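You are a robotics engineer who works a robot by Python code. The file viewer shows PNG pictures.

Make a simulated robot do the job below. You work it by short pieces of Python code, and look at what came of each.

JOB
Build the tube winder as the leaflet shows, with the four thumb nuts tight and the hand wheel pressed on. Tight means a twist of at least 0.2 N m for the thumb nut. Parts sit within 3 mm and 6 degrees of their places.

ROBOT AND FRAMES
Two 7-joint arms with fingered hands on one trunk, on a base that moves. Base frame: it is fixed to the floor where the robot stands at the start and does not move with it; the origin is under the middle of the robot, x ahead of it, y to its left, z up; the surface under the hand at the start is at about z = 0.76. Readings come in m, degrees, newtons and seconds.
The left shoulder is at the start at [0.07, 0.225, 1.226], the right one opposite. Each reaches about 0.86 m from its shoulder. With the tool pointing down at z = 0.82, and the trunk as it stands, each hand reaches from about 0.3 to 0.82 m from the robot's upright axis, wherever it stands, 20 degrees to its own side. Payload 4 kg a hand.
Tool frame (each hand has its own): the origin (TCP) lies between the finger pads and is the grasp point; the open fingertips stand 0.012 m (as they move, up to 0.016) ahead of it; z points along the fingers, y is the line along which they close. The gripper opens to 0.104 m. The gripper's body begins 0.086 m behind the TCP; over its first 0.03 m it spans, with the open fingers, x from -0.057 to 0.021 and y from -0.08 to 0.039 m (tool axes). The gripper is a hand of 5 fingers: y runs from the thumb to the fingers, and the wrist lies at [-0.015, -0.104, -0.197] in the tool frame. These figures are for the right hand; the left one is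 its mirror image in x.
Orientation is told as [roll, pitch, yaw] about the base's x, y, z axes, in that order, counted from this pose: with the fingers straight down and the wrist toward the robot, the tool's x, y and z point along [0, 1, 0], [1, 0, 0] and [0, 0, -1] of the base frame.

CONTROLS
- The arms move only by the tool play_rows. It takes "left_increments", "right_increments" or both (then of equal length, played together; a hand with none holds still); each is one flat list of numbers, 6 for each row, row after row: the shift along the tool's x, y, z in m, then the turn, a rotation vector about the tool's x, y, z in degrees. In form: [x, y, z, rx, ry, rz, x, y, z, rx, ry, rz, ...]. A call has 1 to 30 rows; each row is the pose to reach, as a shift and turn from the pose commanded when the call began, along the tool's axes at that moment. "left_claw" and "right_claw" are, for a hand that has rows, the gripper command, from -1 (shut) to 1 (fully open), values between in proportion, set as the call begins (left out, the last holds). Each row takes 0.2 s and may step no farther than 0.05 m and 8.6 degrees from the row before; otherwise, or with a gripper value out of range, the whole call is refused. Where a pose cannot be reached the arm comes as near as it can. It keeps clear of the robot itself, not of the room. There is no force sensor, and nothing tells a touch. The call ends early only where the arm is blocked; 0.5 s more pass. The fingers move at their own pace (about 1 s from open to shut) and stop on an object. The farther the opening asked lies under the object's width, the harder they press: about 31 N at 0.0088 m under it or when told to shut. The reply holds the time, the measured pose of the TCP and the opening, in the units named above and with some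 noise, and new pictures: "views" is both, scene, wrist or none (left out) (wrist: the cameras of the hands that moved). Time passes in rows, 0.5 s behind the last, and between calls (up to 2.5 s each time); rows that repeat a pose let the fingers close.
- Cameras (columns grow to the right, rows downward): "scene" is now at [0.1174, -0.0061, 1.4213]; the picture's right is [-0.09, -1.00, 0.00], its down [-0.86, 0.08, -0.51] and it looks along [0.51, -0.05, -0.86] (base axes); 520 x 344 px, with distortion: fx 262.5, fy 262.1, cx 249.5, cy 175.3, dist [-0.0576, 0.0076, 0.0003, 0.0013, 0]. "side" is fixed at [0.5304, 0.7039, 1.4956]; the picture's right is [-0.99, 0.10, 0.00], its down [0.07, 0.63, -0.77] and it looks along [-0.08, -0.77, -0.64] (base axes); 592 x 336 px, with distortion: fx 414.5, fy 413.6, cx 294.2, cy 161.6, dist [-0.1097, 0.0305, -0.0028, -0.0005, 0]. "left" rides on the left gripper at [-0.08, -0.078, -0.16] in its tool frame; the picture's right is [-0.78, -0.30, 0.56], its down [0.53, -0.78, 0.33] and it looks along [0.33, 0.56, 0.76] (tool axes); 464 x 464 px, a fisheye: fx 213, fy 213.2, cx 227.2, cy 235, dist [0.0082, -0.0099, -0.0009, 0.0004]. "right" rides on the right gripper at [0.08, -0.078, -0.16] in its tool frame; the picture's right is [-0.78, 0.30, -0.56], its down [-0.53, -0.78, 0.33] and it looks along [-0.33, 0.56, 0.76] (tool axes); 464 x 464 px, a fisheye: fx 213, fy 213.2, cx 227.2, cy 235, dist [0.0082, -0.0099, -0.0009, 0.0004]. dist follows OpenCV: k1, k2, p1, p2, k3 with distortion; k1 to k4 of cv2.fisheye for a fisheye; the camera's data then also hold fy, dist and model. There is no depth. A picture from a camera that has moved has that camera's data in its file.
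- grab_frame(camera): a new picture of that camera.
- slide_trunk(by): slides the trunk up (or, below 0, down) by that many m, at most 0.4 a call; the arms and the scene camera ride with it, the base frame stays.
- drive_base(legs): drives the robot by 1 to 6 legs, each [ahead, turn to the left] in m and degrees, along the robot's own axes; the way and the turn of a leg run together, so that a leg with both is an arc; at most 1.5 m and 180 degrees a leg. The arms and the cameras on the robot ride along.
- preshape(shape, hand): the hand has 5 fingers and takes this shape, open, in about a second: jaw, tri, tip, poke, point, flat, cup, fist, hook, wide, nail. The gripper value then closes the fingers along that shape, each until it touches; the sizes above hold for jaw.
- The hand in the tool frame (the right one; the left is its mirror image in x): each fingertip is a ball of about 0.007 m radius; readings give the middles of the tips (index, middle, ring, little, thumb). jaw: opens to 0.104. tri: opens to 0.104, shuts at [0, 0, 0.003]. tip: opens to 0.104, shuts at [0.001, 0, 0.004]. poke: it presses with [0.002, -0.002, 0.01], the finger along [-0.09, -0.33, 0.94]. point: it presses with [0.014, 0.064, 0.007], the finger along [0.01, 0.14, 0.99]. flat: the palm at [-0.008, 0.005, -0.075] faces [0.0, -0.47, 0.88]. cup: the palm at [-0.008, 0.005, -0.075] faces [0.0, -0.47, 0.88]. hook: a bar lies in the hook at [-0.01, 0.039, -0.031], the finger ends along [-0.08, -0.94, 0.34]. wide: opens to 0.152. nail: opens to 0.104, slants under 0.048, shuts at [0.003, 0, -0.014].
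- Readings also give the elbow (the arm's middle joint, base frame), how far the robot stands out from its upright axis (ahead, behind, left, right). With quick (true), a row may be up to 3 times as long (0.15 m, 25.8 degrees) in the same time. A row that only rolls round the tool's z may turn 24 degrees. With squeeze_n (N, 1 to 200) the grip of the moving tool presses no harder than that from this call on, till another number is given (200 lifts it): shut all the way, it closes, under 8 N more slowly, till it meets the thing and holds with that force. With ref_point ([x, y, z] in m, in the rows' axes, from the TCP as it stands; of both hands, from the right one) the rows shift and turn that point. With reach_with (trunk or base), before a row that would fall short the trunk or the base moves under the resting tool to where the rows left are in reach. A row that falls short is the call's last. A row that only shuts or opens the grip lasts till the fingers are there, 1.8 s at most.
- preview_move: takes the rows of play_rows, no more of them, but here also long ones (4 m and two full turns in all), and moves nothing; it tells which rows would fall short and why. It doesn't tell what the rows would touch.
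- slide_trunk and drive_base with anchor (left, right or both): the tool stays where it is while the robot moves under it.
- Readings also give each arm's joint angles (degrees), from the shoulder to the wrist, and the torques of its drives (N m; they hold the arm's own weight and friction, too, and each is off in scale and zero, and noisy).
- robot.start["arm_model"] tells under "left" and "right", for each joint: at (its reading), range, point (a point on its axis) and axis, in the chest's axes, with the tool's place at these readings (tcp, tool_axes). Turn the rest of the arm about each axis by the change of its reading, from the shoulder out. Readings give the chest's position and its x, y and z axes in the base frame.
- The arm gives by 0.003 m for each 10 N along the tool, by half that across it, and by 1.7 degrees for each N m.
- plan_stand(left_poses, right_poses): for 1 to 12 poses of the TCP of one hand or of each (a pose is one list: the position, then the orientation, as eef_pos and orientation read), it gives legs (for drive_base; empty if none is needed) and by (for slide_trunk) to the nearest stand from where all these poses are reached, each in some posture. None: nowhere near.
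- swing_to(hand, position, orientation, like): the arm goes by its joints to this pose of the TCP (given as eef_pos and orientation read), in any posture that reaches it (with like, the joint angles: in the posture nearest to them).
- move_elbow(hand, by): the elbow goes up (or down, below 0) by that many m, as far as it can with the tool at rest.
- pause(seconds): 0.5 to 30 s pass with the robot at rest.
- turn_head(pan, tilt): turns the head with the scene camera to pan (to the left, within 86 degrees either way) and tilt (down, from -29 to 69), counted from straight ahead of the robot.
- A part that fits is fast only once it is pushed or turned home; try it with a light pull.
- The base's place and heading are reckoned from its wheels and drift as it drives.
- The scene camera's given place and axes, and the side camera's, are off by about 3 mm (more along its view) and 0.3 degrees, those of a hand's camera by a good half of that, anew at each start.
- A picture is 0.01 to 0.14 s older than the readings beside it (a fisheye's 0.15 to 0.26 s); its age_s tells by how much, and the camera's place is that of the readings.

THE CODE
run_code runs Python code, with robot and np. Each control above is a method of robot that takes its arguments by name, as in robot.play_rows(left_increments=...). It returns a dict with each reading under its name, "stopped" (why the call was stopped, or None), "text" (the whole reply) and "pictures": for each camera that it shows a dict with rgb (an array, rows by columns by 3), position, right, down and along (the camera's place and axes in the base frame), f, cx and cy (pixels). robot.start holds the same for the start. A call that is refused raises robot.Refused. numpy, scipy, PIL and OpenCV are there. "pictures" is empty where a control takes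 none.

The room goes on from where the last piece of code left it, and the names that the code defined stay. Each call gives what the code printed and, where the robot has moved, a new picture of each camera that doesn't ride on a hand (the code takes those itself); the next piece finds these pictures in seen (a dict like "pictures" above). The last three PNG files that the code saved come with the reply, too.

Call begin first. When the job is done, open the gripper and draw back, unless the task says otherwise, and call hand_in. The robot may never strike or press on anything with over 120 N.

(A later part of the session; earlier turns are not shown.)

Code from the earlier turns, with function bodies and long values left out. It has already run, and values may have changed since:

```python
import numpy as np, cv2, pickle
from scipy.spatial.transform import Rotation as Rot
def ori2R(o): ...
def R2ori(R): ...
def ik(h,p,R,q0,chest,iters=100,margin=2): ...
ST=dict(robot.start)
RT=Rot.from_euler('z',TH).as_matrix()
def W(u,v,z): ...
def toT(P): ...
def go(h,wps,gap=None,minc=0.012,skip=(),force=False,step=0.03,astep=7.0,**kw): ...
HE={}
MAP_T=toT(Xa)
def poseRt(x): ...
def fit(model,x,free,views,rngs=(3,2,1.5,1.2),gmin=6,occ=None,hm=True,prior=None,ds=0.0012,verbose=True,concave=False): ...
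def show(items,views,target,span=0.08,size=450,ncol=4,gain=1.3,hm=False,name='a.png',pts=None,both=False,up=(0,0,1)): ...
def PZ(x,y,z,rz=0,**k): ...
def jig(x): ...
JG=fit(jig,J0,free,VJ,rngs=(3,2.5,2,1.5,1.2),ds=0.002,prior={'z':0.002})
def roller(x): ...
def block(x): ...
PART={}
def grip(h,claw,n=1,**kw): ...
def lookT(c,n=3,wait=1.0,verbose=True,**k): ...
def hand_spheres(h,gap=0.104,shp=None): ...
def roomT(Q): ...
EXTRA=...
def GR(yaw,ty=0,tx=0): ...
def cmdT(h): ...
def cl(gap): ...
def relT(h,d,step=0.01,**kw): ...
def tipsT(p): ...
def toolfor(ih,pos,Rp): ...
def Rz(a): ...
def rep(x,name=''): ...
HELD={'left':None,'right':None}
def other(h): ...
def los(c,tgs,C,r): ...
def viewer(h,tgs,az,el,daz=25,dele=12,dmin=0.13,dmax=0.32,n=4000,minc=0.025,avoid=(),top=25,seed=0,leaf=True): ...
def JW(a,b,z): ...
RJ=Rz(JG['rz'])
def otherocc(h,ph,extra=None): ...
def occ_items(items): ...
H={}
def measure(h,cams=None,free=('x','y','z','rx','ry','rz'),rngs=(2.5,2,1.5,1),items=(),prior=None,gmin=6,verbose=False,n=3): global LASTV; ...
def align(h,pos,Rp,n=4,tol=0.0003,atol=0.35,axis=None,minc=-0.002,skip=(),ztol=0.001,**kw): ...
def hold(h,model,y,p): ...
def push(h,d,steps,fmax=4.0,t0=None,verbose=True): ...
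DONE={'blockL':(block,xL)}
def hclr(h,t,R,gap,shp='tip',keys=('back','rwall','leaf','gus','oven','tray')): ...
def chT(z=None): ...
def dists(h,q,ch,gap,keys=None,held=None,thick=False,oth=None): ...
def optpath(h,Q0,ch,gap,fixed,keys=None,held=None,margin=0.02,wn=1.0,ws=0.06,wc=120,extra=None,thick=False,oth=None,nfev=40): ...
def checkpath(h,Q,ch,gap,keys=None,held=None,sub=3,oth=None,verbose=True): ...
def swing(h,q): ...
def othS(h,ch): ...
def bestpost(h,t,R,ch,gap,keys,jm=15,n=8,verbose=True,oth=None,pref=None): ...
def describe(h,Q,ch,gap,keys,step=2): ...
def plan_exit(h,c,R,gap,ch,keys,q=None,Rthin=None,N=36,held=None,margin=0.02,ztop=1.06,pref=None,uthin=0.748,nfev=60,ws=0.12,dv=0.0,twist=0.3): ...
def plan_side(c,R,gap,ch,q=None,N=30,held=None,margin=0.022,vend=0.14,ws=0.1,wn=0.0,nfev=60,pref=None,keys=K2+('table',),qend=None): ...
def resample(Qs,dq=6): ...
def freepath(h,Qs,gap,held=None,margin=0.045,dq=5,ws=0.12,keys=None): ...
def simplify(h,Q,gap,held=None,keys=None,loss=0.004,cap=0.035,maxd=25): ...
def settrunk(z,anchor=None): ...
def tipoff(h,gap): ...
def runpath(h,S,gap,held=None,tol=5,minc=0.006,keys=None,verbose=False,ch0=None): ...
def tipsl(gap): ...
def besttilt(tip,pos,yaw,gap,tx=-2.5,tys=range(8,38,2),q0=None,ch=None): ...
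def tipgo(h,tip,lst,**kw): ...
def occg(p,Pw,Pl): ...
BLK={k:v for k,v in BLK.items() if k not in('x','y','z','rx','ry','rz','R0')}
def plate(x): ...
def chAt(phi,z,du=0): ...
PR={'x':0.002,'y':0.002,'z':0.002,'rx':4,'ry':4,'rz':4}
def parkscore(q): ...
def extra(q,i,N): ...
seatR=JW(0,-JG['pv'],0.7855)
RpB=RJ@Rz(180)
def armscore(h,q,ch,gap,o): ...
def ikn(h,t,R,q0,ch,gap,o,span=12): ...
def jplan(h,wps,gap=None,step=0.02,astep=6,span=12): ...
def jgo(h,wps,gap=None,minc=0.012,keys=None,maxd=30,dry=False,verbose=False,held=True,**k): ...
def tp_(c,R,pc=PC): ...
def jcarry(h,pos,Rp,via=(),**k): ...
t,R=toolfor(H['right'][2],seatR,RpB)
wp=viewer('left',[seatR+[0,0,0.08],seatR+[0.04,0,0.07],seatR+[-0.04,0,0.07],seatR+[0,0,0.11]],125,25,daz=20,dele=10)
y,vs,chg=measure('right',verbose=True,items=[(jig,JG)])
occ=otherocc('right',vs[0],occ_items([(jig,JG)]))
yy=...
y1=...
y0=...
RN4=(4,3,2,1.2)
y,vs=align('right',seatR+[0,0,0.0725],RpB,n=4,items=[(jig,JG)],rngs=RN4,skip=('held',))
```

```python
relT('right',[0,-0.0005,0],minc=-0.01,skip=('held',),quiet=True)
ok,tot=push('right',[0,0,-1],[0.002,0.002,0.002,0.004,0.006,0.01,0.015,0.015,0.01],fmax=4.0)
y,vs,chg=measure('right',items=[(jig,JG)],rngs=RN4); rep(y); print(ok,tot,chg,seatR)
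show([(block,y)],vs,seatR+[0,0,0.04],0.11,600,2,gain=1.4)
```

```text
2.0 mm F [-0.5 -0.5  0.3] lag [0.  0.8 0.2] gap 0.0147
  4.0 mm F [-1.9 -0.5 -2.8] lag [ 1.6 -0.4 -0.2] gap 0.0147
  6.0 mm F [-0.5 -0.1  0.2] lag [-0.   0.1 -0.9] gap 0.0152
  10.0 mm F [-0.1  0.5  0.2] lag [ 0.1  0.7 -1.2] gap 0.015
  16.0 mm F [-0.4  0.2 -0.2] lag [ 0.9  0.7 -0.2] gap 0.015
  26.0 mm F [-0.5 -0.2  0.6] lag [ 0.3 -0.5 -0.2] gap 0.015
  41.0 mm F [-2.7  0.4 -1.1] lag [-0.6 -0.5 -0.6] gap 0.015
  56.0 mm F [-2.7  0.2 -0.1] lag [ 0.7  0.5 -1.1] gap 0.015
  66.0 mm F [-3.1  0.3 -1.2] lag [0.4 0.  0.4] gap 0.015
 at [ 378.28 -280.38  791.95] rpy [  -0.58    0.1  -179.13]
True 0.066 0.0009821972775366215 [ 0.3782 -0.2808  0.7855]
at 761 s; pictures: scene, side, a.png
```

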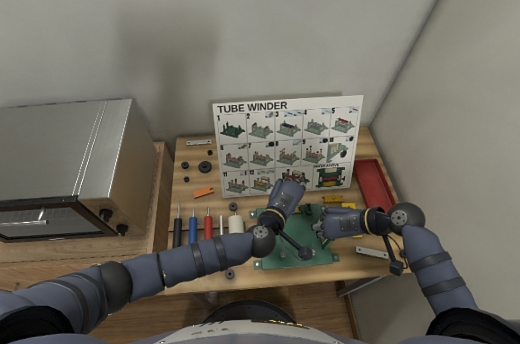

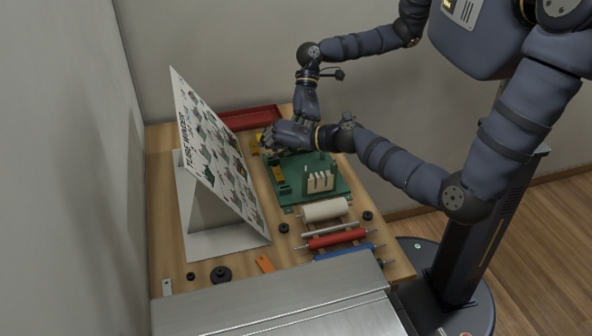

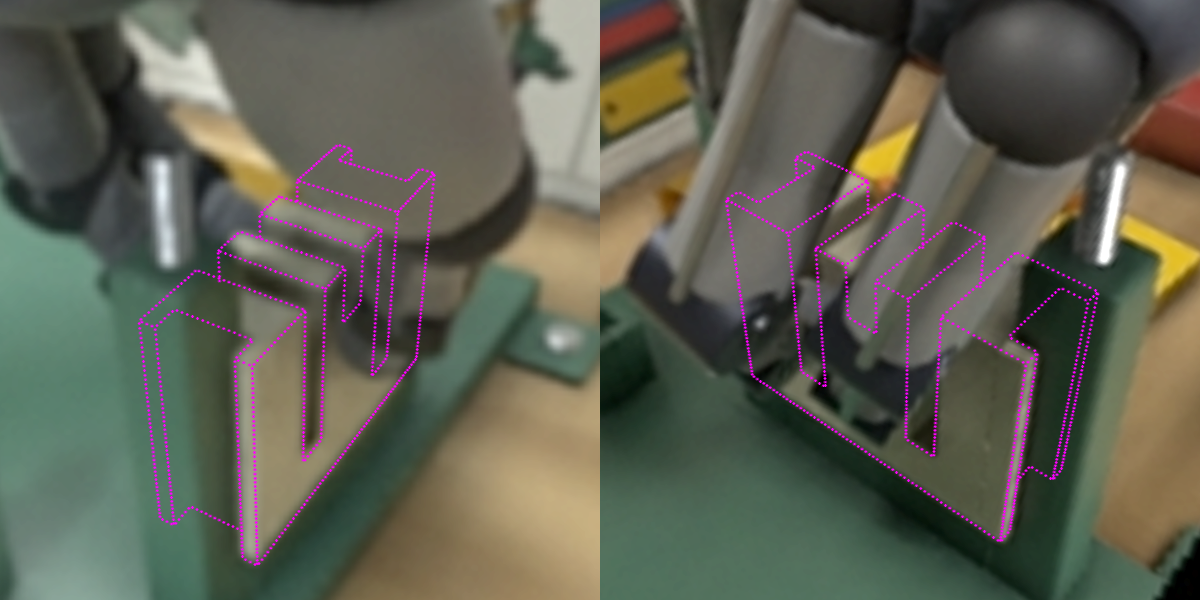

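```python
ok,tot=push('right',[0,0,-1],[0.003,0.0015,0.001,0.001,0.001,0.001,0.001],fmax=3.5); print(ok,tot)
grip('right',cl(0.036),3); HELD['right']=None
relT('right',[0,0,0.075],step=0.01,minc=0.0)
p=lookT('right'); pl=lookT('left',wait=0)
xb=fit(block,PZ(*seatR,0.14,**BLK),['x','y','z','rz','rx','ry'],[p,pl],occ=otherocc('right',p,occ_items([(jig,JG)])),rngs=RN4)
DONE['blockR']=(block,xb); rep(DONE['blockL'][1],'left block')
EXTRA['jig'].append(([seatR[0]-0.033,seatR[1]-0.011,0.76],[seatR[0]+0.033,seatR[1]+0.011,0.833]))
show([(block,xb)],[p,pl],seatR+[0,0,0.03],0.12,600,2,gain=1.4)
```

```text
3.0 mm F [-0.  -0.4 -0.2] lag [-0.1 -0.5  0.8] gap 0.015
  4.5 mm F [-0.1 -0.3  0.3] lag [ 1.  -0.4 -0.2] gap 0.015
  5.5 mm F [-0.1  0.1  0.2] lag [ 0.5 -0.2  0.5] gap 0.015
  6.5 mm F [ 0.1 -0.  -0.6] lag [ 0.2 -0.6  0.7] gap 0.015
  7.5 mm F [ 0.3 -0.6 -1.8] lag [ 0.1 -0.3  1.3] gap 0.0151
  8.5 mm F [ 2.2  0.5 -4.5] lag [-0.4  1.   2.3] gap 0.0151
False 0.0085
right pos [ 0.421  -0.2124  0.8182] ori [-21.8  -1.8  99.9] err mm [0.7 0.1 0.5] deg [0.1 0.1 0.1] gap 0.0342 q [-12.8, 28.9, -6.0, 105.1, 66.0, -66.4, -99.1] elb [0.085, -0.4152, 1.036] t 769.5
right pos [ 0.42   -0.2118  0.8929] ori [-21.9  -1.9  99.8] err mm [-0.3  0.7  0.2] deg [ 0.2 -0.  -0. ] gap 0.0342 q [-12.4, 32.0, -2.0, 117.1, 66.6, -73.8, -88.5] elb [0.0875, -0.4307, 1.0418] t 771.4
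  near: {'jig': 0.029}
loc right 42 med 0.035 d [-0.45 -0.37 -0.62] [-0.04  0.06 -0.01] tool-cmd(T) mm [ 0.65  1.07 -0.99] [0.12 0.07 0.04]
loc left 56 med 0.046 d [ 0.46  1.26 -0.4 ] [-0.04 -0.02  0.01] tool-cmd(T) mm [0.54 1.23 0.08] [0.25 0.1  0.19]
fit n 1013 med 0.3 x=377.71(0.13) y=-280.67(0.08) z=785.97(0.10) rz=0.22(0.13) rx=-0.32(0.14) ry=-0.38(0.19)
left block at [ 378.42 -112.9   785.45] rpy [ 0.    0.   -0.77]
at 772 s; pictures: scene, side, a.png
```

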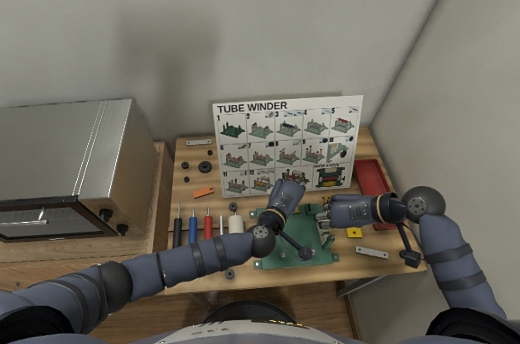

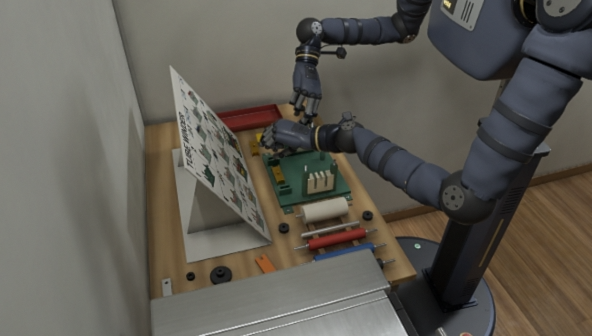

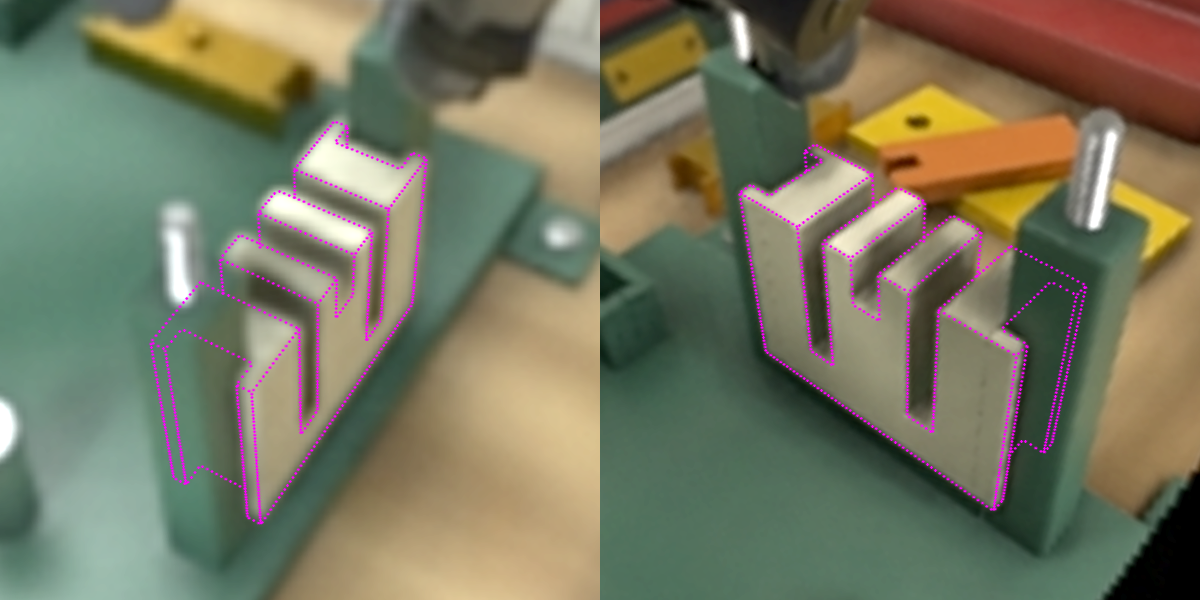

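```python
print({k:{a:round(float(b),4) for a,b in PART[k][1].items()} for k in('black','blue','red','rod','paper')})
jgo('left',[((0.42,-0.12,0.94),ori2R([0,-25,-37])),((0.33,0.17,1.05),ori2R([0,-20,-40])),((0.27,0.27,1.04),ori2R([0,-15,-40]))],step=0.04,astep=10)
xr=PART['black'][1]; cR=np.array([xr['x']+0.004,xr['y'],xr['z']]); RR_=GR(90,0,0)
Q=jgo('right',[((0.36,-0.2,0.95),GR(90,-15,0)),tp_(cR+[0,-0.03,0.12],RR_),tp_(cR+[0,0,0.04],RR_)],gap=0.032,step=0.04,astep=10,dry=True)
```

```text
{'black': {'x': 0.3914, 'y': 0.1391, 'z': 0.7828, 'rx': 0.0, 'ry': 0.0, 'rz': 0.4902, 'r': 0.0114, 'hl': 0.0655, 'rc': 0.0039, 'hc': 0.0723, 'rj': 0.0016, 'j1': 0.1234, 'j0': 0.0972}, 'blue': {'x': 0.3917, 'y': 0.0941, 'z': 0.783, 'rx': 0.0, 'ry': 0.0, 'rz': 0.3357, 'r': 0.0118, 'hl': 0.0654, 'rc': 0.0039, 'hc': 0.0711, 'rj': 0.0012, 'j1': 0.0986, 'j0': 0.0975}, 'red': {'x': 0.3919, 'y': 0.0493, 'z': 0.7829, 'rx': 0.0, 'ry': 0.0, 'rz': 0.2427, 'r': 0.0118, 'hl': 0.0652, 'rc': 0.0035, 'hc': 0.0715, 'rj': 0.0013, 'j1': 0.0981, 'j0': 0.0977}, 'rod': {'x': 0.3917, 'y': 0.0096, 'z': 0.7775, 'rx': 0.0, 'ry': 0.0, 'rz': 0.3731, 'r': 0.0036, 'hl': 0.0694}, 'paper': {'x': 0.3921, 'y': -0.0327, 'z': 0.7926, 'rx': 0.0, 'ry': 0.0, 'rz': 0.0965, 'r': 0.0219, 'hl': 0.0518, 'rj': 0.001, 'j0': 0.0697, 'j1': 0.0701}}
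path clearance mm {'jig': (31, 3), 'self': (25, 8)}
  end q [-64.  23.  56. 142.  99. -60. -54.] elbow [-0.142  0.347  1.18 ] ik 0.0436
Traceback (most recent call last):
  File "code167", line 2, in <module>
    jgo('left',[((0.42,-0.12,0.94),ori2R([0,-25,-37])),((0.33,0.17,1.05),ori2R([0,-20,-40])),((0.27,0.27,1.04),ori2R([0,-15,-40]))],step=0.04,astep=10)
    ~~~^^^^^^^^^^^^^^^^^^^^^^^^^^^^^^^^^^^^^^^^^^^^^^^^^^^^^^^^^^^^^^^^^^^^^^^^^^^^^^^^^^^^^^^^^^^^^^^^^^^^^^^^^^^^^^^^^^^^^^^^^^^^^^^^^^^^^^^^^^^^^^^^
  File "code161", line 31, in jgo
    if c<minc or em>0.001: raise RuntimeError('unsafe')
                           ^^^^^^^^^^^^^^^^^^^^^^^^^^^^
RuntimeError: unsafe
at 772 s; pictures: none, as the robot has not moved
```

```python
jgo('left',[((0.44,-0.12,0.94),ori2R([0,-25,-37])),((0.42,0.12,1.05),ori2R([0,-25,-35])),((0.42,0.25,1.10),ori2R([0,-30,-25]))],step=0.04,astep=10)
xr=PART['black'][1]; cR=np.array([xr['x']+0.004,xr['y'],xr['z']]); RR_=GR(90,0,0)
Q=jgo('right',[((0.36,-0.2,0.95),GR(90,-15,0)),tp_(cR+[0,-0.03,0.12],RR_),tp_(cR+[0,0,0.04],RR_)],gap=0.032,step=0.04,astep=10,dry=True)
```

```text
path clearance mm {'jig': (33, 0)}
  end q [-26.  23.  42. 142.  70. -64. -23.] elbow [-0.001  0.33   1.045] ik 0.0168
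Traceback (most recent call last):
  File "code168", line 1, in <module>
    jgo('left',[((0.44,-0.12,0.94),ori2R([0,-25,-37])),((0.42,0.12,1.05),ori2R([0,-25,-35])),((0.42,0.25,1.10),ori2R([0,-30,-25]))],step=0.04,astep=10)
    ~~~^^^^^^^^^^^^^^^^^^^^^^^^^^^^^^^^^^^^^^^^^^^^^^^^^^^^^^^^^^^^^^^^^^^^^^^^^^^^^^^^^^^^^^^^^^^^^^^^^^^^^^^^^^^^^^^^^^^^^^^^^^^^^^^^^^^^^^^^^^^^^^^^
  File "code161", line 31, in jgo
    if c<minc or em>0.001: raise RuntimeError('unsafe')
                           ^^^^^^^^^^^^^^^^^^^^^^^^^^^^
RuntimeError: unsafe
at 772 s; pictures: none, as the robot has not moved
```

```python
PARKL=((0.47,0.36,1.10),ori2R([0,-20,-15]))
jgo('left',[((0.46,-0.12,0.94),ori2R([0,-25,-37])),((0.52,0.12,1.06),ori2R([0,-20,-30])),PARKL],step=0.04,astep=10)
xr=PART['black'][1]; cR=np.array([xr['x']+0.004,xr['y'],xr['z']]); RR_=GR(90,0,0)
Q=jgo('right',[((0.36,-0.2,0.95),GR(90,-15,0)),tp_(cR+[0,-0.03,0.12],RR_),tp_(cR+[0,0,0.04],RR_)],gap=0.032,step=0.04,astep=10,dry=True)
```

```text
path clearance mm {'jig': (33, 0)}
  end q [ 42. 114. -71. 127.  18.  -6.  74.] elbow [0.06  0.494 1.411] ik 0.0001
left at [0.47 0.36 1.1 ] [ -0. -20. -15.] q [43.0, 113.5, -72.0, 126.6, 20.8, -5.6, 71.3] chest 1.3223 {}
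path clearance mm {'jig': (31, 0), 'rolls': (21, 13), 'self': (32, 11)}
  end q [ 43.  -3. -86.  71.  59. -47. -26.] elbow [ 0.299 -0.249  1.084] ik 0.0
at 779 s; pictures: scene, side
```

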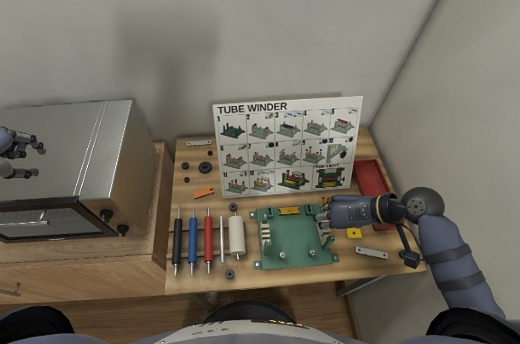

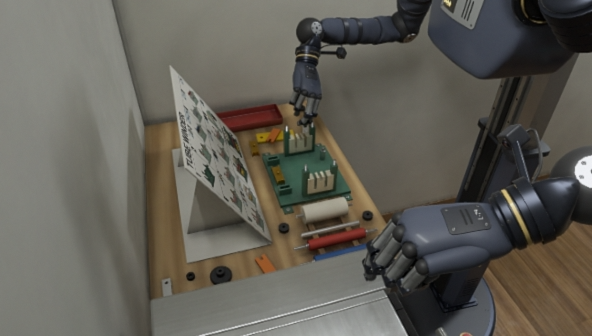

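```python
grip('right',cl(0.033),1,quiet=True)
jgo('right',[((0.36,-0.2,0.95),GR(90,-15,0)),tp_(cR+[0,-0.03,0.12],RR_),tp_(cR+[0,0,0.035],RR_)],gap=0.033,step=0.04,astep=10)
p=lookT('right'); tp=tipsT(p); print(np.round(tp[[0,1,4]]*1000,1))
RL=dict(r=0.012,hl=0.0653,rc=0.0045,hc=0.0715,rj=0.003,j0=0.098,j1=0.098)
xr=PZ(0.3915,0.1391,0.783,0.4,**dict(RL,j1=0.1235))
xr=fit(roller,xr,['x','y','rz'],[p],rngs=RN4)
show([(roller,xr)],[p],[0.39,0.139,0.783],0.24,700,2,gain=1.6,both=True,pts=list(tp[[0,1,4]]))
```

```text
path clearance mm {'jig': (31, 0), 'rolls': (16, 13), 'self': (32, 11)}
  end q [ 43.  -3. -86.  70.  59. -46. -27.] elbow [ 0.297 -0.247  1.083] ik 0.0
right at [0.395 0.139 0.821] [-0.  0. 90.] q [41.5, -3.6, -83.5, 69.9, 57.8, -47.9, -27.9] chest 1.3214 {'rolls': 16}
loc right 2 med 0 d [0. 0. 0.] [0. 0. 0.] tool-cmd(T) mm [ 0.48  1.94 -0.09] [ 0.06 -0.23  0.06]
[[386.5 165.5 817.1]
 [404.7 165.8 817.3]
 [395.5 116.6 818.1]]
fit n 217 med 0.31 x=393.60(0.20) y=140.39(0.15) rz=0.74(0.15)
at 786 s; pictures: scene, side, a.png
```

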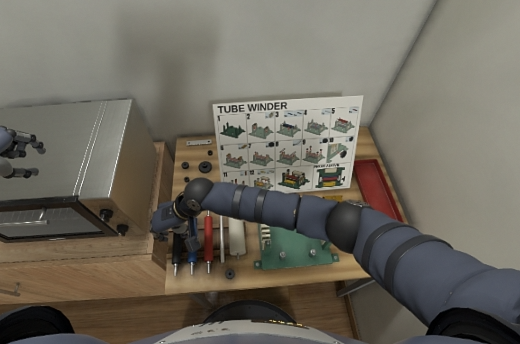

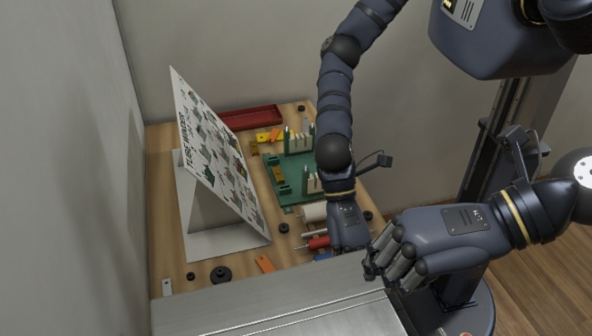

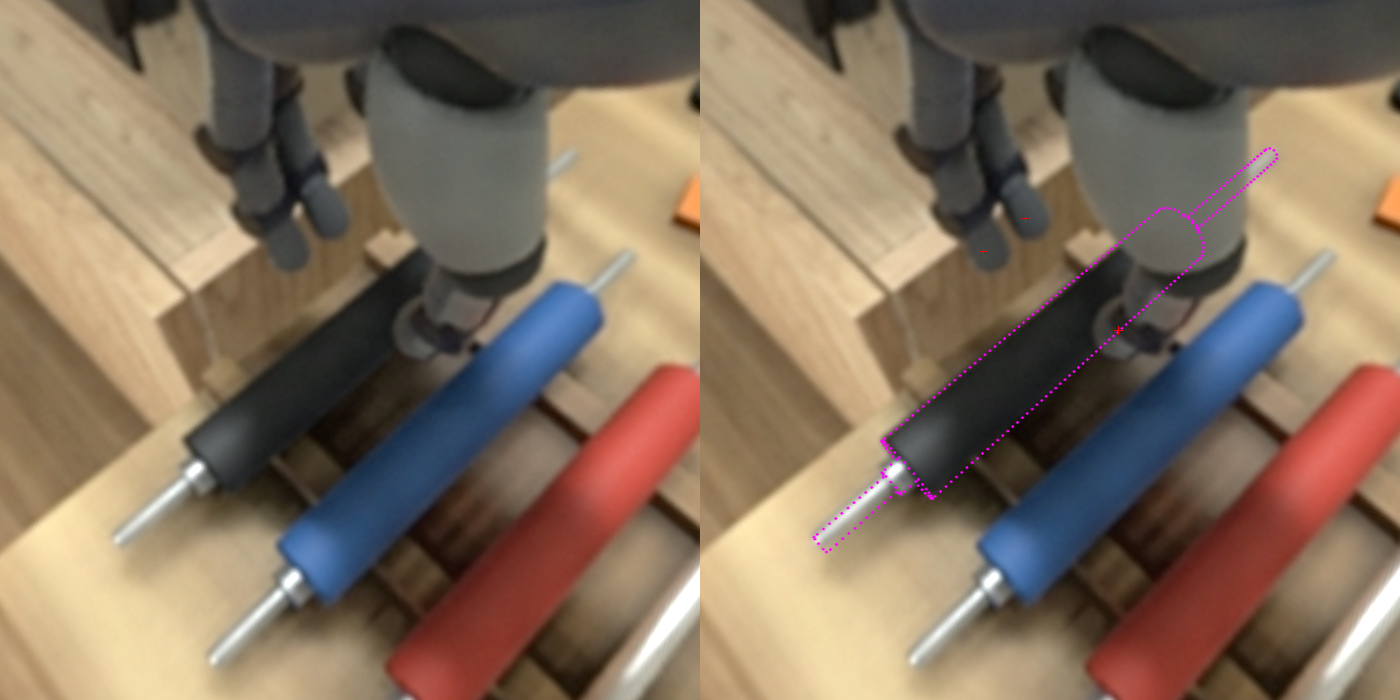

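```python
relT('right',[0.0012,0.0005,-0.0355],step=0.007,minc=-0.03,skip=('rolls',),quiet=True)
grip('right',-1,1,squeeze_n=6); grip('right',-1,2,squeeze_n=14)
p=lookT('right'); y=fit(roller,xr,['x','y','z','rz','ry'],[p],rngs=RN4,prior=PR); hold('right',roller,y,p)
relT('right',[0,0,0.04],step=0.008,minc=-0.03,skip=('rolls','held'))
PRR={'x':0.002,'y':0.002,'z':0.002,'ry':3,'rz':3}
y,vs,chg=measure('right',cams=['right'],free=('x','y','z','ry','rz'),rngs=RN4,prior=PRR,verbose=True); rep(y); print(chg,ST['right_finger_gap'])
show([(roller,y)],vs,poseRt(y)[1],0.24,700,2,gain=1.6,both=True)
```

```text
right pos [0.3693 0.2041 0.7851] ori [ 0.   0.  99.6] err mm [-0.7  0.5 -0.7] deg [-0.  0.  0.] gap 0.0202 q [41.5, -5.4, -87.4, 62.4, 62.4, -41.7, -32.3] elb [0.326, -0.1842, 1.0769] t 788.7
right pos [0.3715 0.2038 0.7858] ori [-0.1  0.  99.6] err mm [ 1.5  0.2 -0. ] deg [ 0.  -0.1  0. ] gap 0.0188 q [41.6, -5.4, -87.4, 62.5, 62.5, -41.8, -32.4] elb [0.326, -0.1842, 1.0769] t 790.2
loc right 0 med 0 d [0. 0. 0.] [0. 0. 0.] tool-cmd(T) mm [ 1.72 -0.71 -1.17] [-0.09 -0.18  0.08]
fit n 197 med 0.36 x=394.72(0.16) y=138.57(0.80) z=782.52(1.48) rz=-0.09(0.44) ry=-3.01(0.82)
right pos [0.3701 0.2022 0.8265] ori [-0.1 -0.1 99.6] err mm [ 0.1 -1.4  0.7] deg [ 0.1 -0.1  0. ] gap 0.0187 q [45.1, -3.0, -87.5, 71.1, 60.5, -45.9, -24.9] elb [0.3436, -0.1995, 1.0878] t 792.6
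  near: {'rolls': 0.021, 'held_rolls': 0.015}
loc right 2 med 0 d [0. 0. 0.] [0. 0. 0.] tool-cmd(T) mm [-0.06 -0.47 -0.11] [ 0.   -0.06  0.03]
fit n 236 med 0.29 x=393.16(0.13) y=139.59(0.58) z=821.76(1.23) ry=-0.71(0.73) rz=-0.44(0.39)
 at [393.16 139.59 821.76] rpy [ 0.1  -3.6  -0.59]
0.0019979260746676064 0.0187
at 794 s; pictures: scene, side, a.png
```

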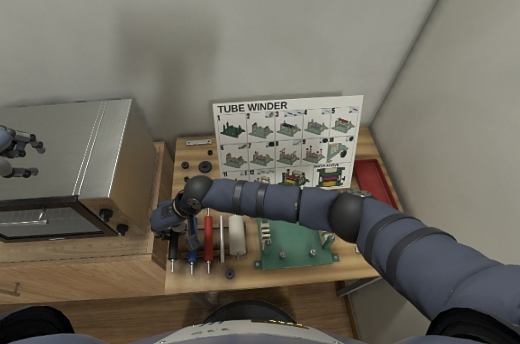

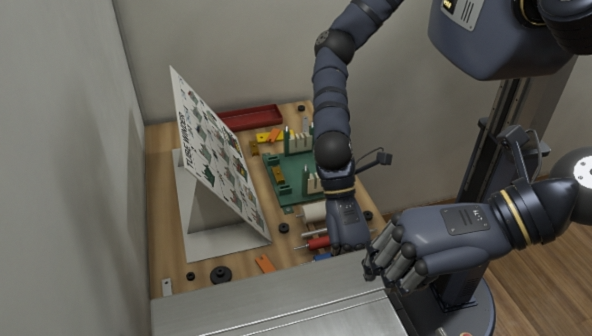

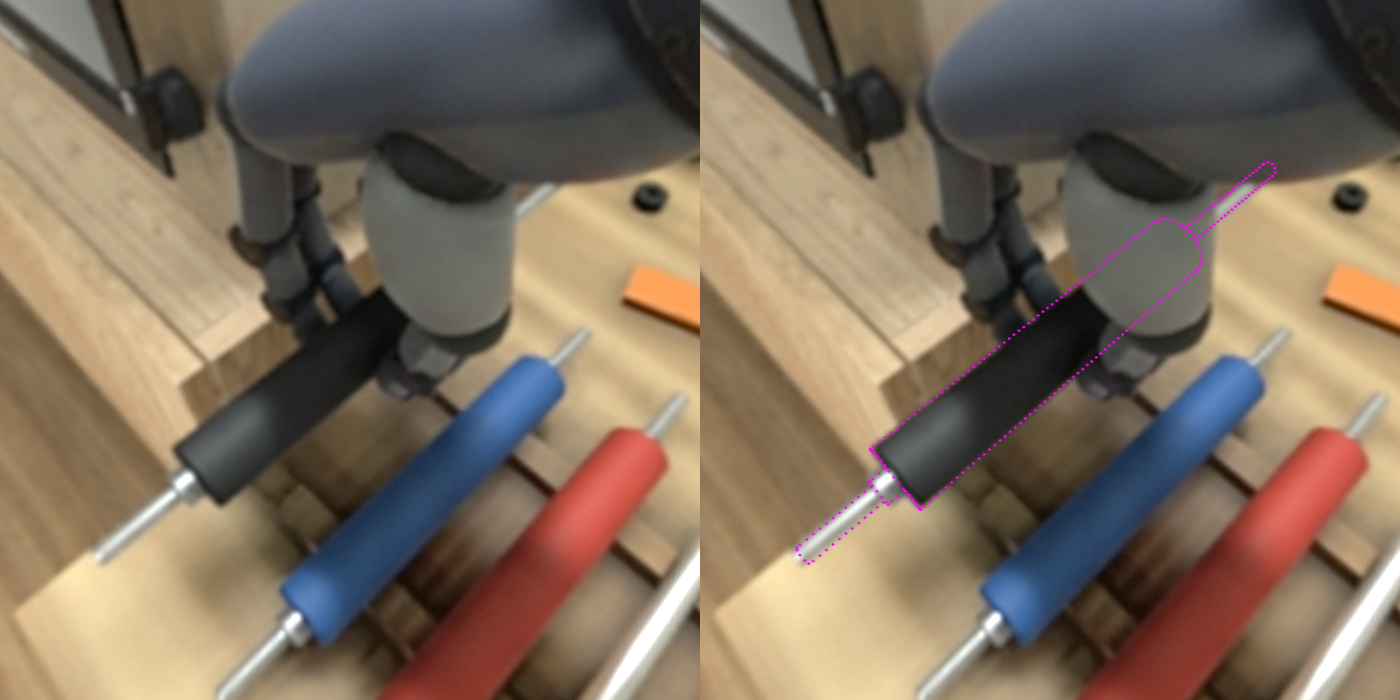

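```python
y=dict(y); y['rx']=y['ry']=y['rz']=0.; y['R0']=Rz(0.2); y['z']=0.8228; hold('right',roller,y,vs[0])
ZR=0.7855+0.012+0.0027
seatK=JW(-0.0135,0,ZR); RpK=RJ@Rz(-90); ih=H['right'][2]
jgo('right',[toolfor(ih,(0.39,0.10,0.90),Rz(0)),toolfor(ih,(0.38,-0.05,0.92),Rz(-20)),toolfor(ih,seatK+[0,0,0.115],RpK),toolfor(ih,seatK+[0,0,0.095],RpK)],step=0.03,astep=8)
tgs=[seatK+[0,0.084,0.04],seatK+[0,-0.084,0.04],seatK+[0,0.084,0.0],seatK+[0,-0.084,0.0]]
import itertools
t,R=toolfor(ih,seatK,RpK)
wp=viewer('left',tgs,150,25,daz=30,dele=15,dmin=0.15,dmax=0.3,avoid=[(W(*t),RT@R)])
```

```text
path clearance mm {'jig': (24, 18), 'rolls': (18, 0)}
  end q [ -6.  31. -38. 131.  -6. -79.  44.] elbow [ 0.039 -0.424  1.03 ] ik 0.0
right at [ 0.364 -0.2    0.898] [-0.1 -0.  -0. ] q [-6.8, 30.2, -37.1, 131.6, -5.2, -78.6, 42.9] chest 1.3185 {'jig': 22}
viewer d 0.224 az 145 el 37 at [ 0.408 -0.134  0.93 ] [-14. -58. -23.]
at 799 s; pictures: scene, side
```

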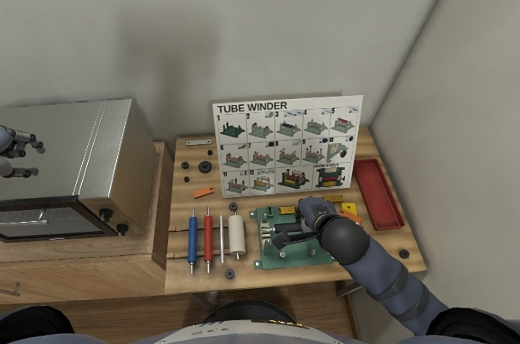

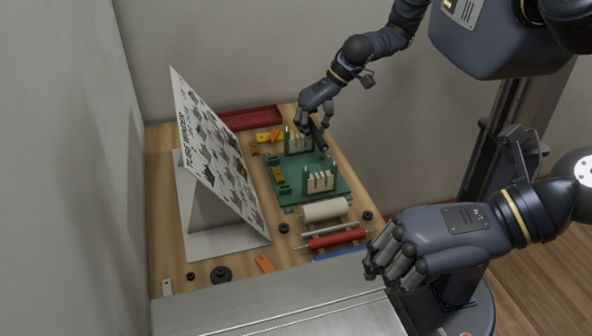

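```python
def viewer2(h,tgs,az,el,daz=25,dele=12,dmin=0.13,dmax=0.32,n=6000,minc=0.03,avoid=(),top=30,seed=0,nleaf=40,off=55,run=True,yawr=(-50,120)):
    "avoid: poses (table frame) that the other hand will take"
    rs=np.random.RandomState(seed); tgs=np.atleast_2d(np.array(tgs,float)); tg=tgs.mean(0); ch=chT(); o=other(h); gap=ST[h+'_finger_gap']
    oS=othS(h,ch); C2,r2=oS; C3,r3=C2.copy(),r2.copy()
    for (pp,RR) in list(avoid)+[cmdT(o)]:
        S2=hand_spheres(o,max(ST[o+'_finger_gap'],0.02)+0.02); C3=np.vstack([C3,S2[:,:3]@RR.T+pp]); r3=np.r_[r3,S2[:,3]]
        if HELD[o] is not None: Hh=HELD[o][::4]; C3=np.vstack([C3,Hh@RR.T+pp]); r3=np.r_[r3,np.zeros(len(Hh))]
    if avoid:
        pp,RR=avoid[-1]; S2=hand_spheres(o,ST[o+'_finger_gap']); C2=np.vstack([S2[:,:3]@RR.T+pp,C2[-14:]]); r2=np.r_[S2[:,3],r2[-14:]]
    S=hand_spheres(h,gap); oc,Cc=HE[h]; cands=[]; sg=1 if h=='right' else -1; cur=cmdT(h)
    for i in range(n):
        a=np.radians(az+rs.uniform(-daz,daz)); e=np.radians(el+rs.uniform(-dele,dele)); d=rs.uniform(dmin,dmax)
        dv=np.array([np.cos(a)*np.cos(e),np.sin(a)*np.cos(e),np.sin(e)]); c=tg+d*dv
        R=Rz(sg*rs.uniform(*yawr))@ori2R([rs.uniform(-40,40),rs.uniform(-75,15),0])
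        dirs=(tgs-c)/np.linalg.norm(tgs-c,axis=1,keepdims=True)
        if (dirs@R@Cc[2]).min()<np.cos(np.radians(off)): continue
        p=c-R@oc; C=S[:,:3]@R.T+p
        if los(c,tgs,C[:-2],S[:-2,3])<0.008 or los(c,tgs,C2,r2)<0.0: continue
        if min((v-S[:,3]).min() for v in roomT(C).values())<minc-0.005: continue
        if (np.linalg.norm(C[:,None]-C3[None],axis=2)-S[:,3,None]-r3[None]).min()<minc: continue
        dm=MAP_T-c; vis=((dm/np.linalg.norm(dm,axis=1,keepdims=True))@R@Cc[2]>0.55)
        if vis.sum()<nleaf: continue
        cands.append((d+0.015*Rot.from_matrix(R@cur[1].T).magnitude(),d,p,R,np.degrees(a),np.degrees(e)))
    cands.sort(key=lambda c:c[0])
    for cost,d,p,R,a,e in cands[:top]:
        q,er=ik(h,p,R,[10,30,-35,105,0,-50,20],ch,margin=6)
        if er>1e-3: continue
        for _ in range(3): q,er=ikn(h,p,R,q,ch,gap,(C3,r3))
        if er>1e-3 or min(v.min() for v in dists(h,q,ch,gap,oth=(C3,r3)).values())<minc-0.006: continue
        print('viewer d',round(d,3),'az',round(a),'el',round(e),'at',np.round(p,3),np.round(R2ori(R)),np.round(q))
        if run: jfree(h,q)
        return q
    print('no viewer',len(cands)); return None
def jfree(h,q,via=(),margin=0.05,minc=0.015,gap=None,maxd=30):
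    ch=chT(); gap=ST[h+'_finger_gap'] if gap is None else gap; q0=np.array(ST[h+'_joint angles']); o=othS(h,ch)
    if HELD[other(h)] is not None:
        t,R=cmdT(other(h)); Hh=HELD[other(h)][::4]@R.T+t; o=(np.vstack([o[0],Hh]),np.r_[o[1],np.zeros(len(Hh))])
    Q=resample([q0]+list(via)+[q],5)
    if len(Q)>2: Q=optpath(h,Q,ch,gap,[0,-1],None,HELD[h],margin,wn=0,ws=0.12,wc=40,oth=o,nfev=30)
    c=checkpath(h,Q,ch,gap,None,HELD[h],oth=o); c0=min(min(v.min() for v in dists(h,qq,ch,gap,None,HELD[h],oth=o).values()) for qq in (q0,q))
    if c<min(minc,c0-0.002): raise RuntimeError('no free path')
    S=simplify(h,Q,gap,held=HELD[h],maxd=maxd); runpath(h,S[1:],gap,held=HELD[h],minc=min(c-0.005,0.01),ch0=ch)
av=[toolfor(ih,seatK+[0,0,dz],RpK) for dz in (0.1,0.07,0.0,0.04)]
tgs=[seatK+[0,0.09,0.04],seatK+[0,0.09,0.0],seatK+[0,0.03,0.04]]
viewer2('left',tgs,125,18,daz=35,dele=12,dmin=0.13,dmax=0.28,avoid=av)
y,vs,chg=measure('right',free=('x','y','z','rx','rz'),rngs=RN4,prior={'x':0.002,'y':0.002,'z':0.002,'rx':3,'rz':3},verbose=True); rep(y); print(chg)
show([(roller,y)],vs,poseRt(y)[1],0.26,700,2,gain=1.5)
```

```text
viewer d 0.133 az 124 el 27 at [ 0.47  -0.121  0.883] [ 36. -45. -83.] [  2.  20. -45.  92. -22.  11.  12.]
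path clearance mm {'oven': (38, 13), 'jig': (30, 18)}
left at [ 0.47  -0.121  0.883] [ 36.3 -44.6 -83.2] q [2.0, 20.2, -45.2, 92.1, -20.9, 10.6, 11.1] chest 1.3186 {}
loc right 105 med 0.048 d [0.03 0.49 0.82] [0.01 0.03 0.06] tool-cmd(T) mm [-0.33  0.23  0.59] [-0.01  0.25  0.26]
loc left 62 med 0.061 d [ 0.34  0.37 -0.07] [-0.01  0.12  0.02] tool-cmd(T) mm [ 0.84 -0.42 -0.25] [0.06 0.27 0.2 ]
fit n 530 med 0.37 x=363.76(0.14) y=-196.22(0.13) z=897.09(0.06) rx=0.70(0.05) rz=1.75(0.14)
 at [ 363.76 -196.22  897.09] rpy [ -0.23   0.68 -87.85]
0.0014488287785116238
at 806 s; pictures: scene, side, a.png
```

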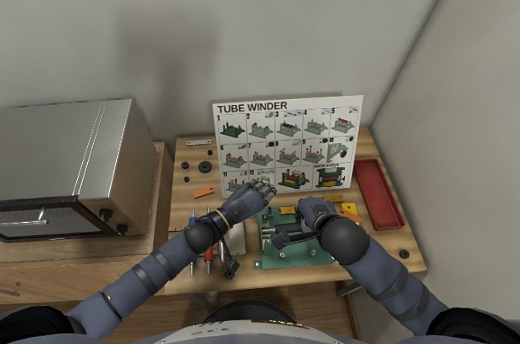

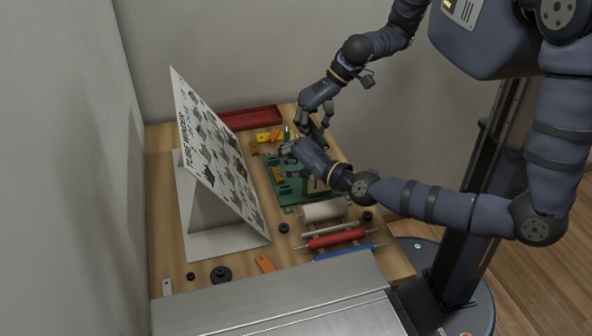

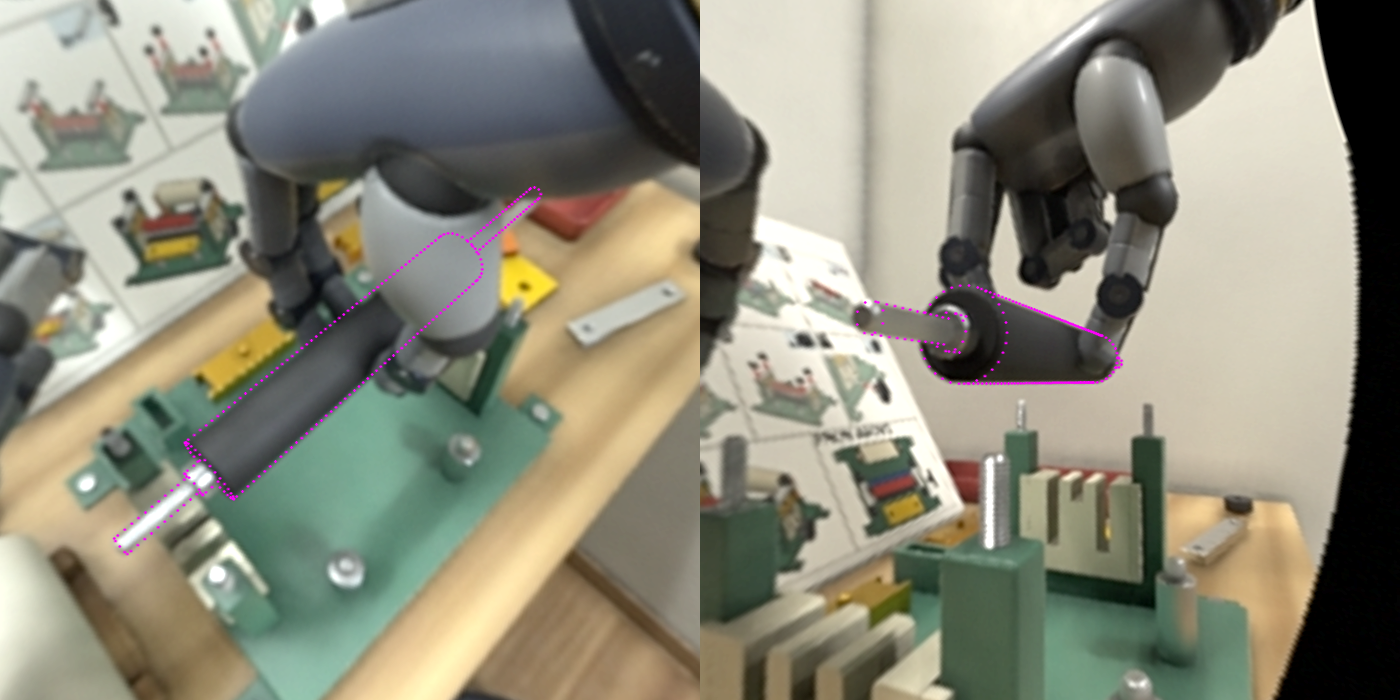

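```python
occ=otherocc('right',vs[0])
y=fit(roller,y,['x','y','z','rx','rz','r','rj','rc','hc','j0'],vs,rngs=(3,2,1.5,1.2),occ=occ,prior={'r':0.001,'rj':0.001,'rc':0.001,'hc':0.001,'j0':0.001}); hold('right',roller,y,vs[0])
ITEMS=[(jig,JG),DONE['blockL'],DONE['blockR']]
def slotpose(a):
    P=[poseRt(DONE[k][1])[1]+poseRt(DONE[k][1])[0]@np.array([a,0,0]) for k in('blockL','blockR')]
    d=P[1]-P[0]; return np.mean(P,0)*[1,1,0],Rz(np.degrees(np.arctan2(d[1],d[0])))
c,RpK=slotpose(-0.0135); seatK=c+[0,0,ZR]; print(seatK,RpK[:,0])
KW=dict(free=('x','y','z','rx','rz'),rngs=(3,2,1.5,1.2),prior={'x':0.002,'y':0.002,'z':0.002,'rx':2,'rz':2},items=ITEMS,axis=0,skip=('held','jig'))
y,vs=align('right',seatK+[0,0,0.06],RpK,n=1,tol=0.0005,atol=0.3,**KW)
y,vs=align('right',seatK+[0,0,0.041],RpK,n=4,tol=0.0005,atol=0.3,**KW)
show([(roller,y),DONE['blockL']],vs,poseRt(y)[1]+[0,0.06,0],0.16,700,2,gain=1.5)
```

```text
fit n 531 med 0.13 x=363.29(0.12) y=-195.01(0.15) z=896.84(0.05) rx=0.79(0.05) rz=1.77(0.12) r=11.62(0.05) rj=2.84(0.06) rc=5.00(0.18) hc=70.36(0.24) j0=98.29(0.30)
[ 0.3646 -0.1967  0.8002] [-0.0042 -1.     -0.    ]
  need mm [  1.26  -1.73 -36.65] deg [-0.76  0.   -2.42] in-hand change 0.06 leaf pts [105, 62]
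  need mm [-0.23  0.92  0.33] deg [-0.14  0.    1.86] in-hand change 0.61 leaf pts [106, 59]
  need mm [ -0.22   0.91 -18.69] deg [-0.14  0.    1.89] in-hand change 0.04 leaf pts [107, 59]
  need mm [ 0.77 -0.25 -0.72] deg [ 0.01 -0.    0.03] in-hand change 0.38 leaf pts [107, 62]
  need mm [ 0.04 -0.35 -0.09] deg [ 0.07 -0.   -1.04] in-hand change 0.66 leaf pts [106, 62]
  need mm [-0.33 -0.16 -0.18] deg [-0.    0.   -0.03] in-hand change 0.19 leaf pts [104, 62]
at 816 s; pictures: scene, side, a.png
```

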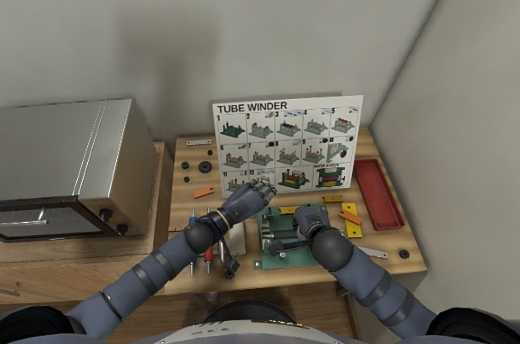

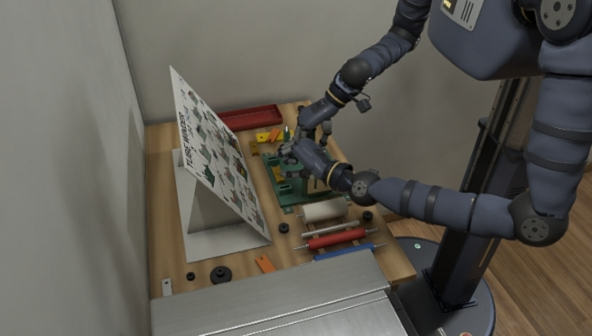

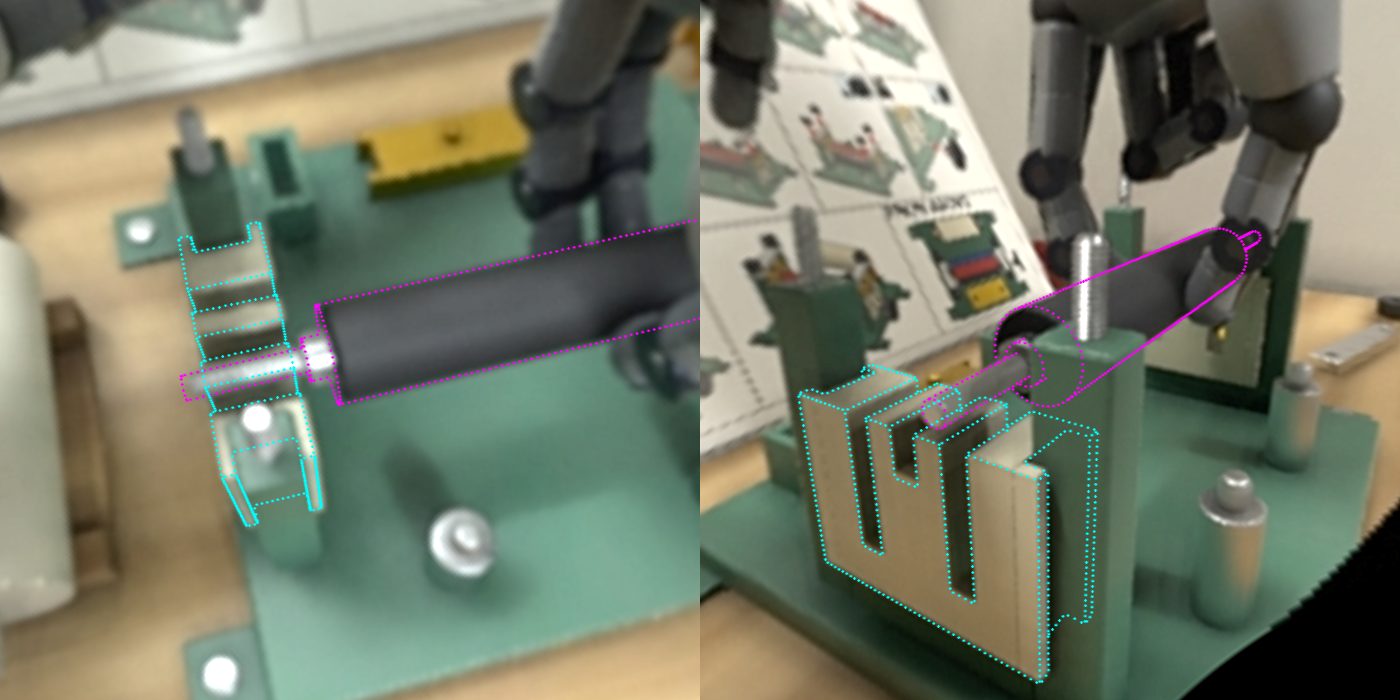

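```python
ok,tot=push('right',[0,0,-1],[0.004,0.002,0.002,0.002,0.004,0.006,0.008,0.008],fmax=4.0)
KM={k:v for k,v in KW.items() if k not in('axis','skip')}
y,vs,chg=measure('right',**KM); rep(y); print(ok,tot,chg,seatK)
show([(roller,y)],vs,poseRt(y)[1]+[0,0.03,0],0.22,700,2,gain=1.5)
```

```text
4.0 mm F [-0.2 -0.1  0.3] lag [-0.5 -0.6  0.1] gap 0.0173
  6.0 mm F [ 0.3  0.  -0.5] lag [-0.6  0.   0.8] gap 0.0173
  8.0 mm F [-0.4 -0.   0.6] lag [-0.8 -0.2  0.5] gap 0.0173
  10.0 mm F [ 0.5 -0.3 -0.8] lag [-0.6 -0.3  0.6] gap 0.0171
  14.0 mm F [-0.3 -0.5 -0.7] lag [-0.4  0.4  0.9] gap 0.0171
  20.0 mm F [-0.  -0.1  1.3] lag [1.7 0.9 2.2] gap 0.0172
  28.0 mm F [-0.   0.1  0.3] lag [-0.2  0.4  0.2] gap 0.0172
  36.0 mm F [-0.2 -0.   0.5] lag [ 1.1 -1.1  0.7] gap 0.0172
 at [ 365.18 -197.17  805.48] rpy [ -0.29   0.05 -91.4 ]
True 0.036000000000000004 0.0009938882004714945 [ 0.3646 -0.1967  0.8002]
at 827 s; pictures: scene, side, a.png
```

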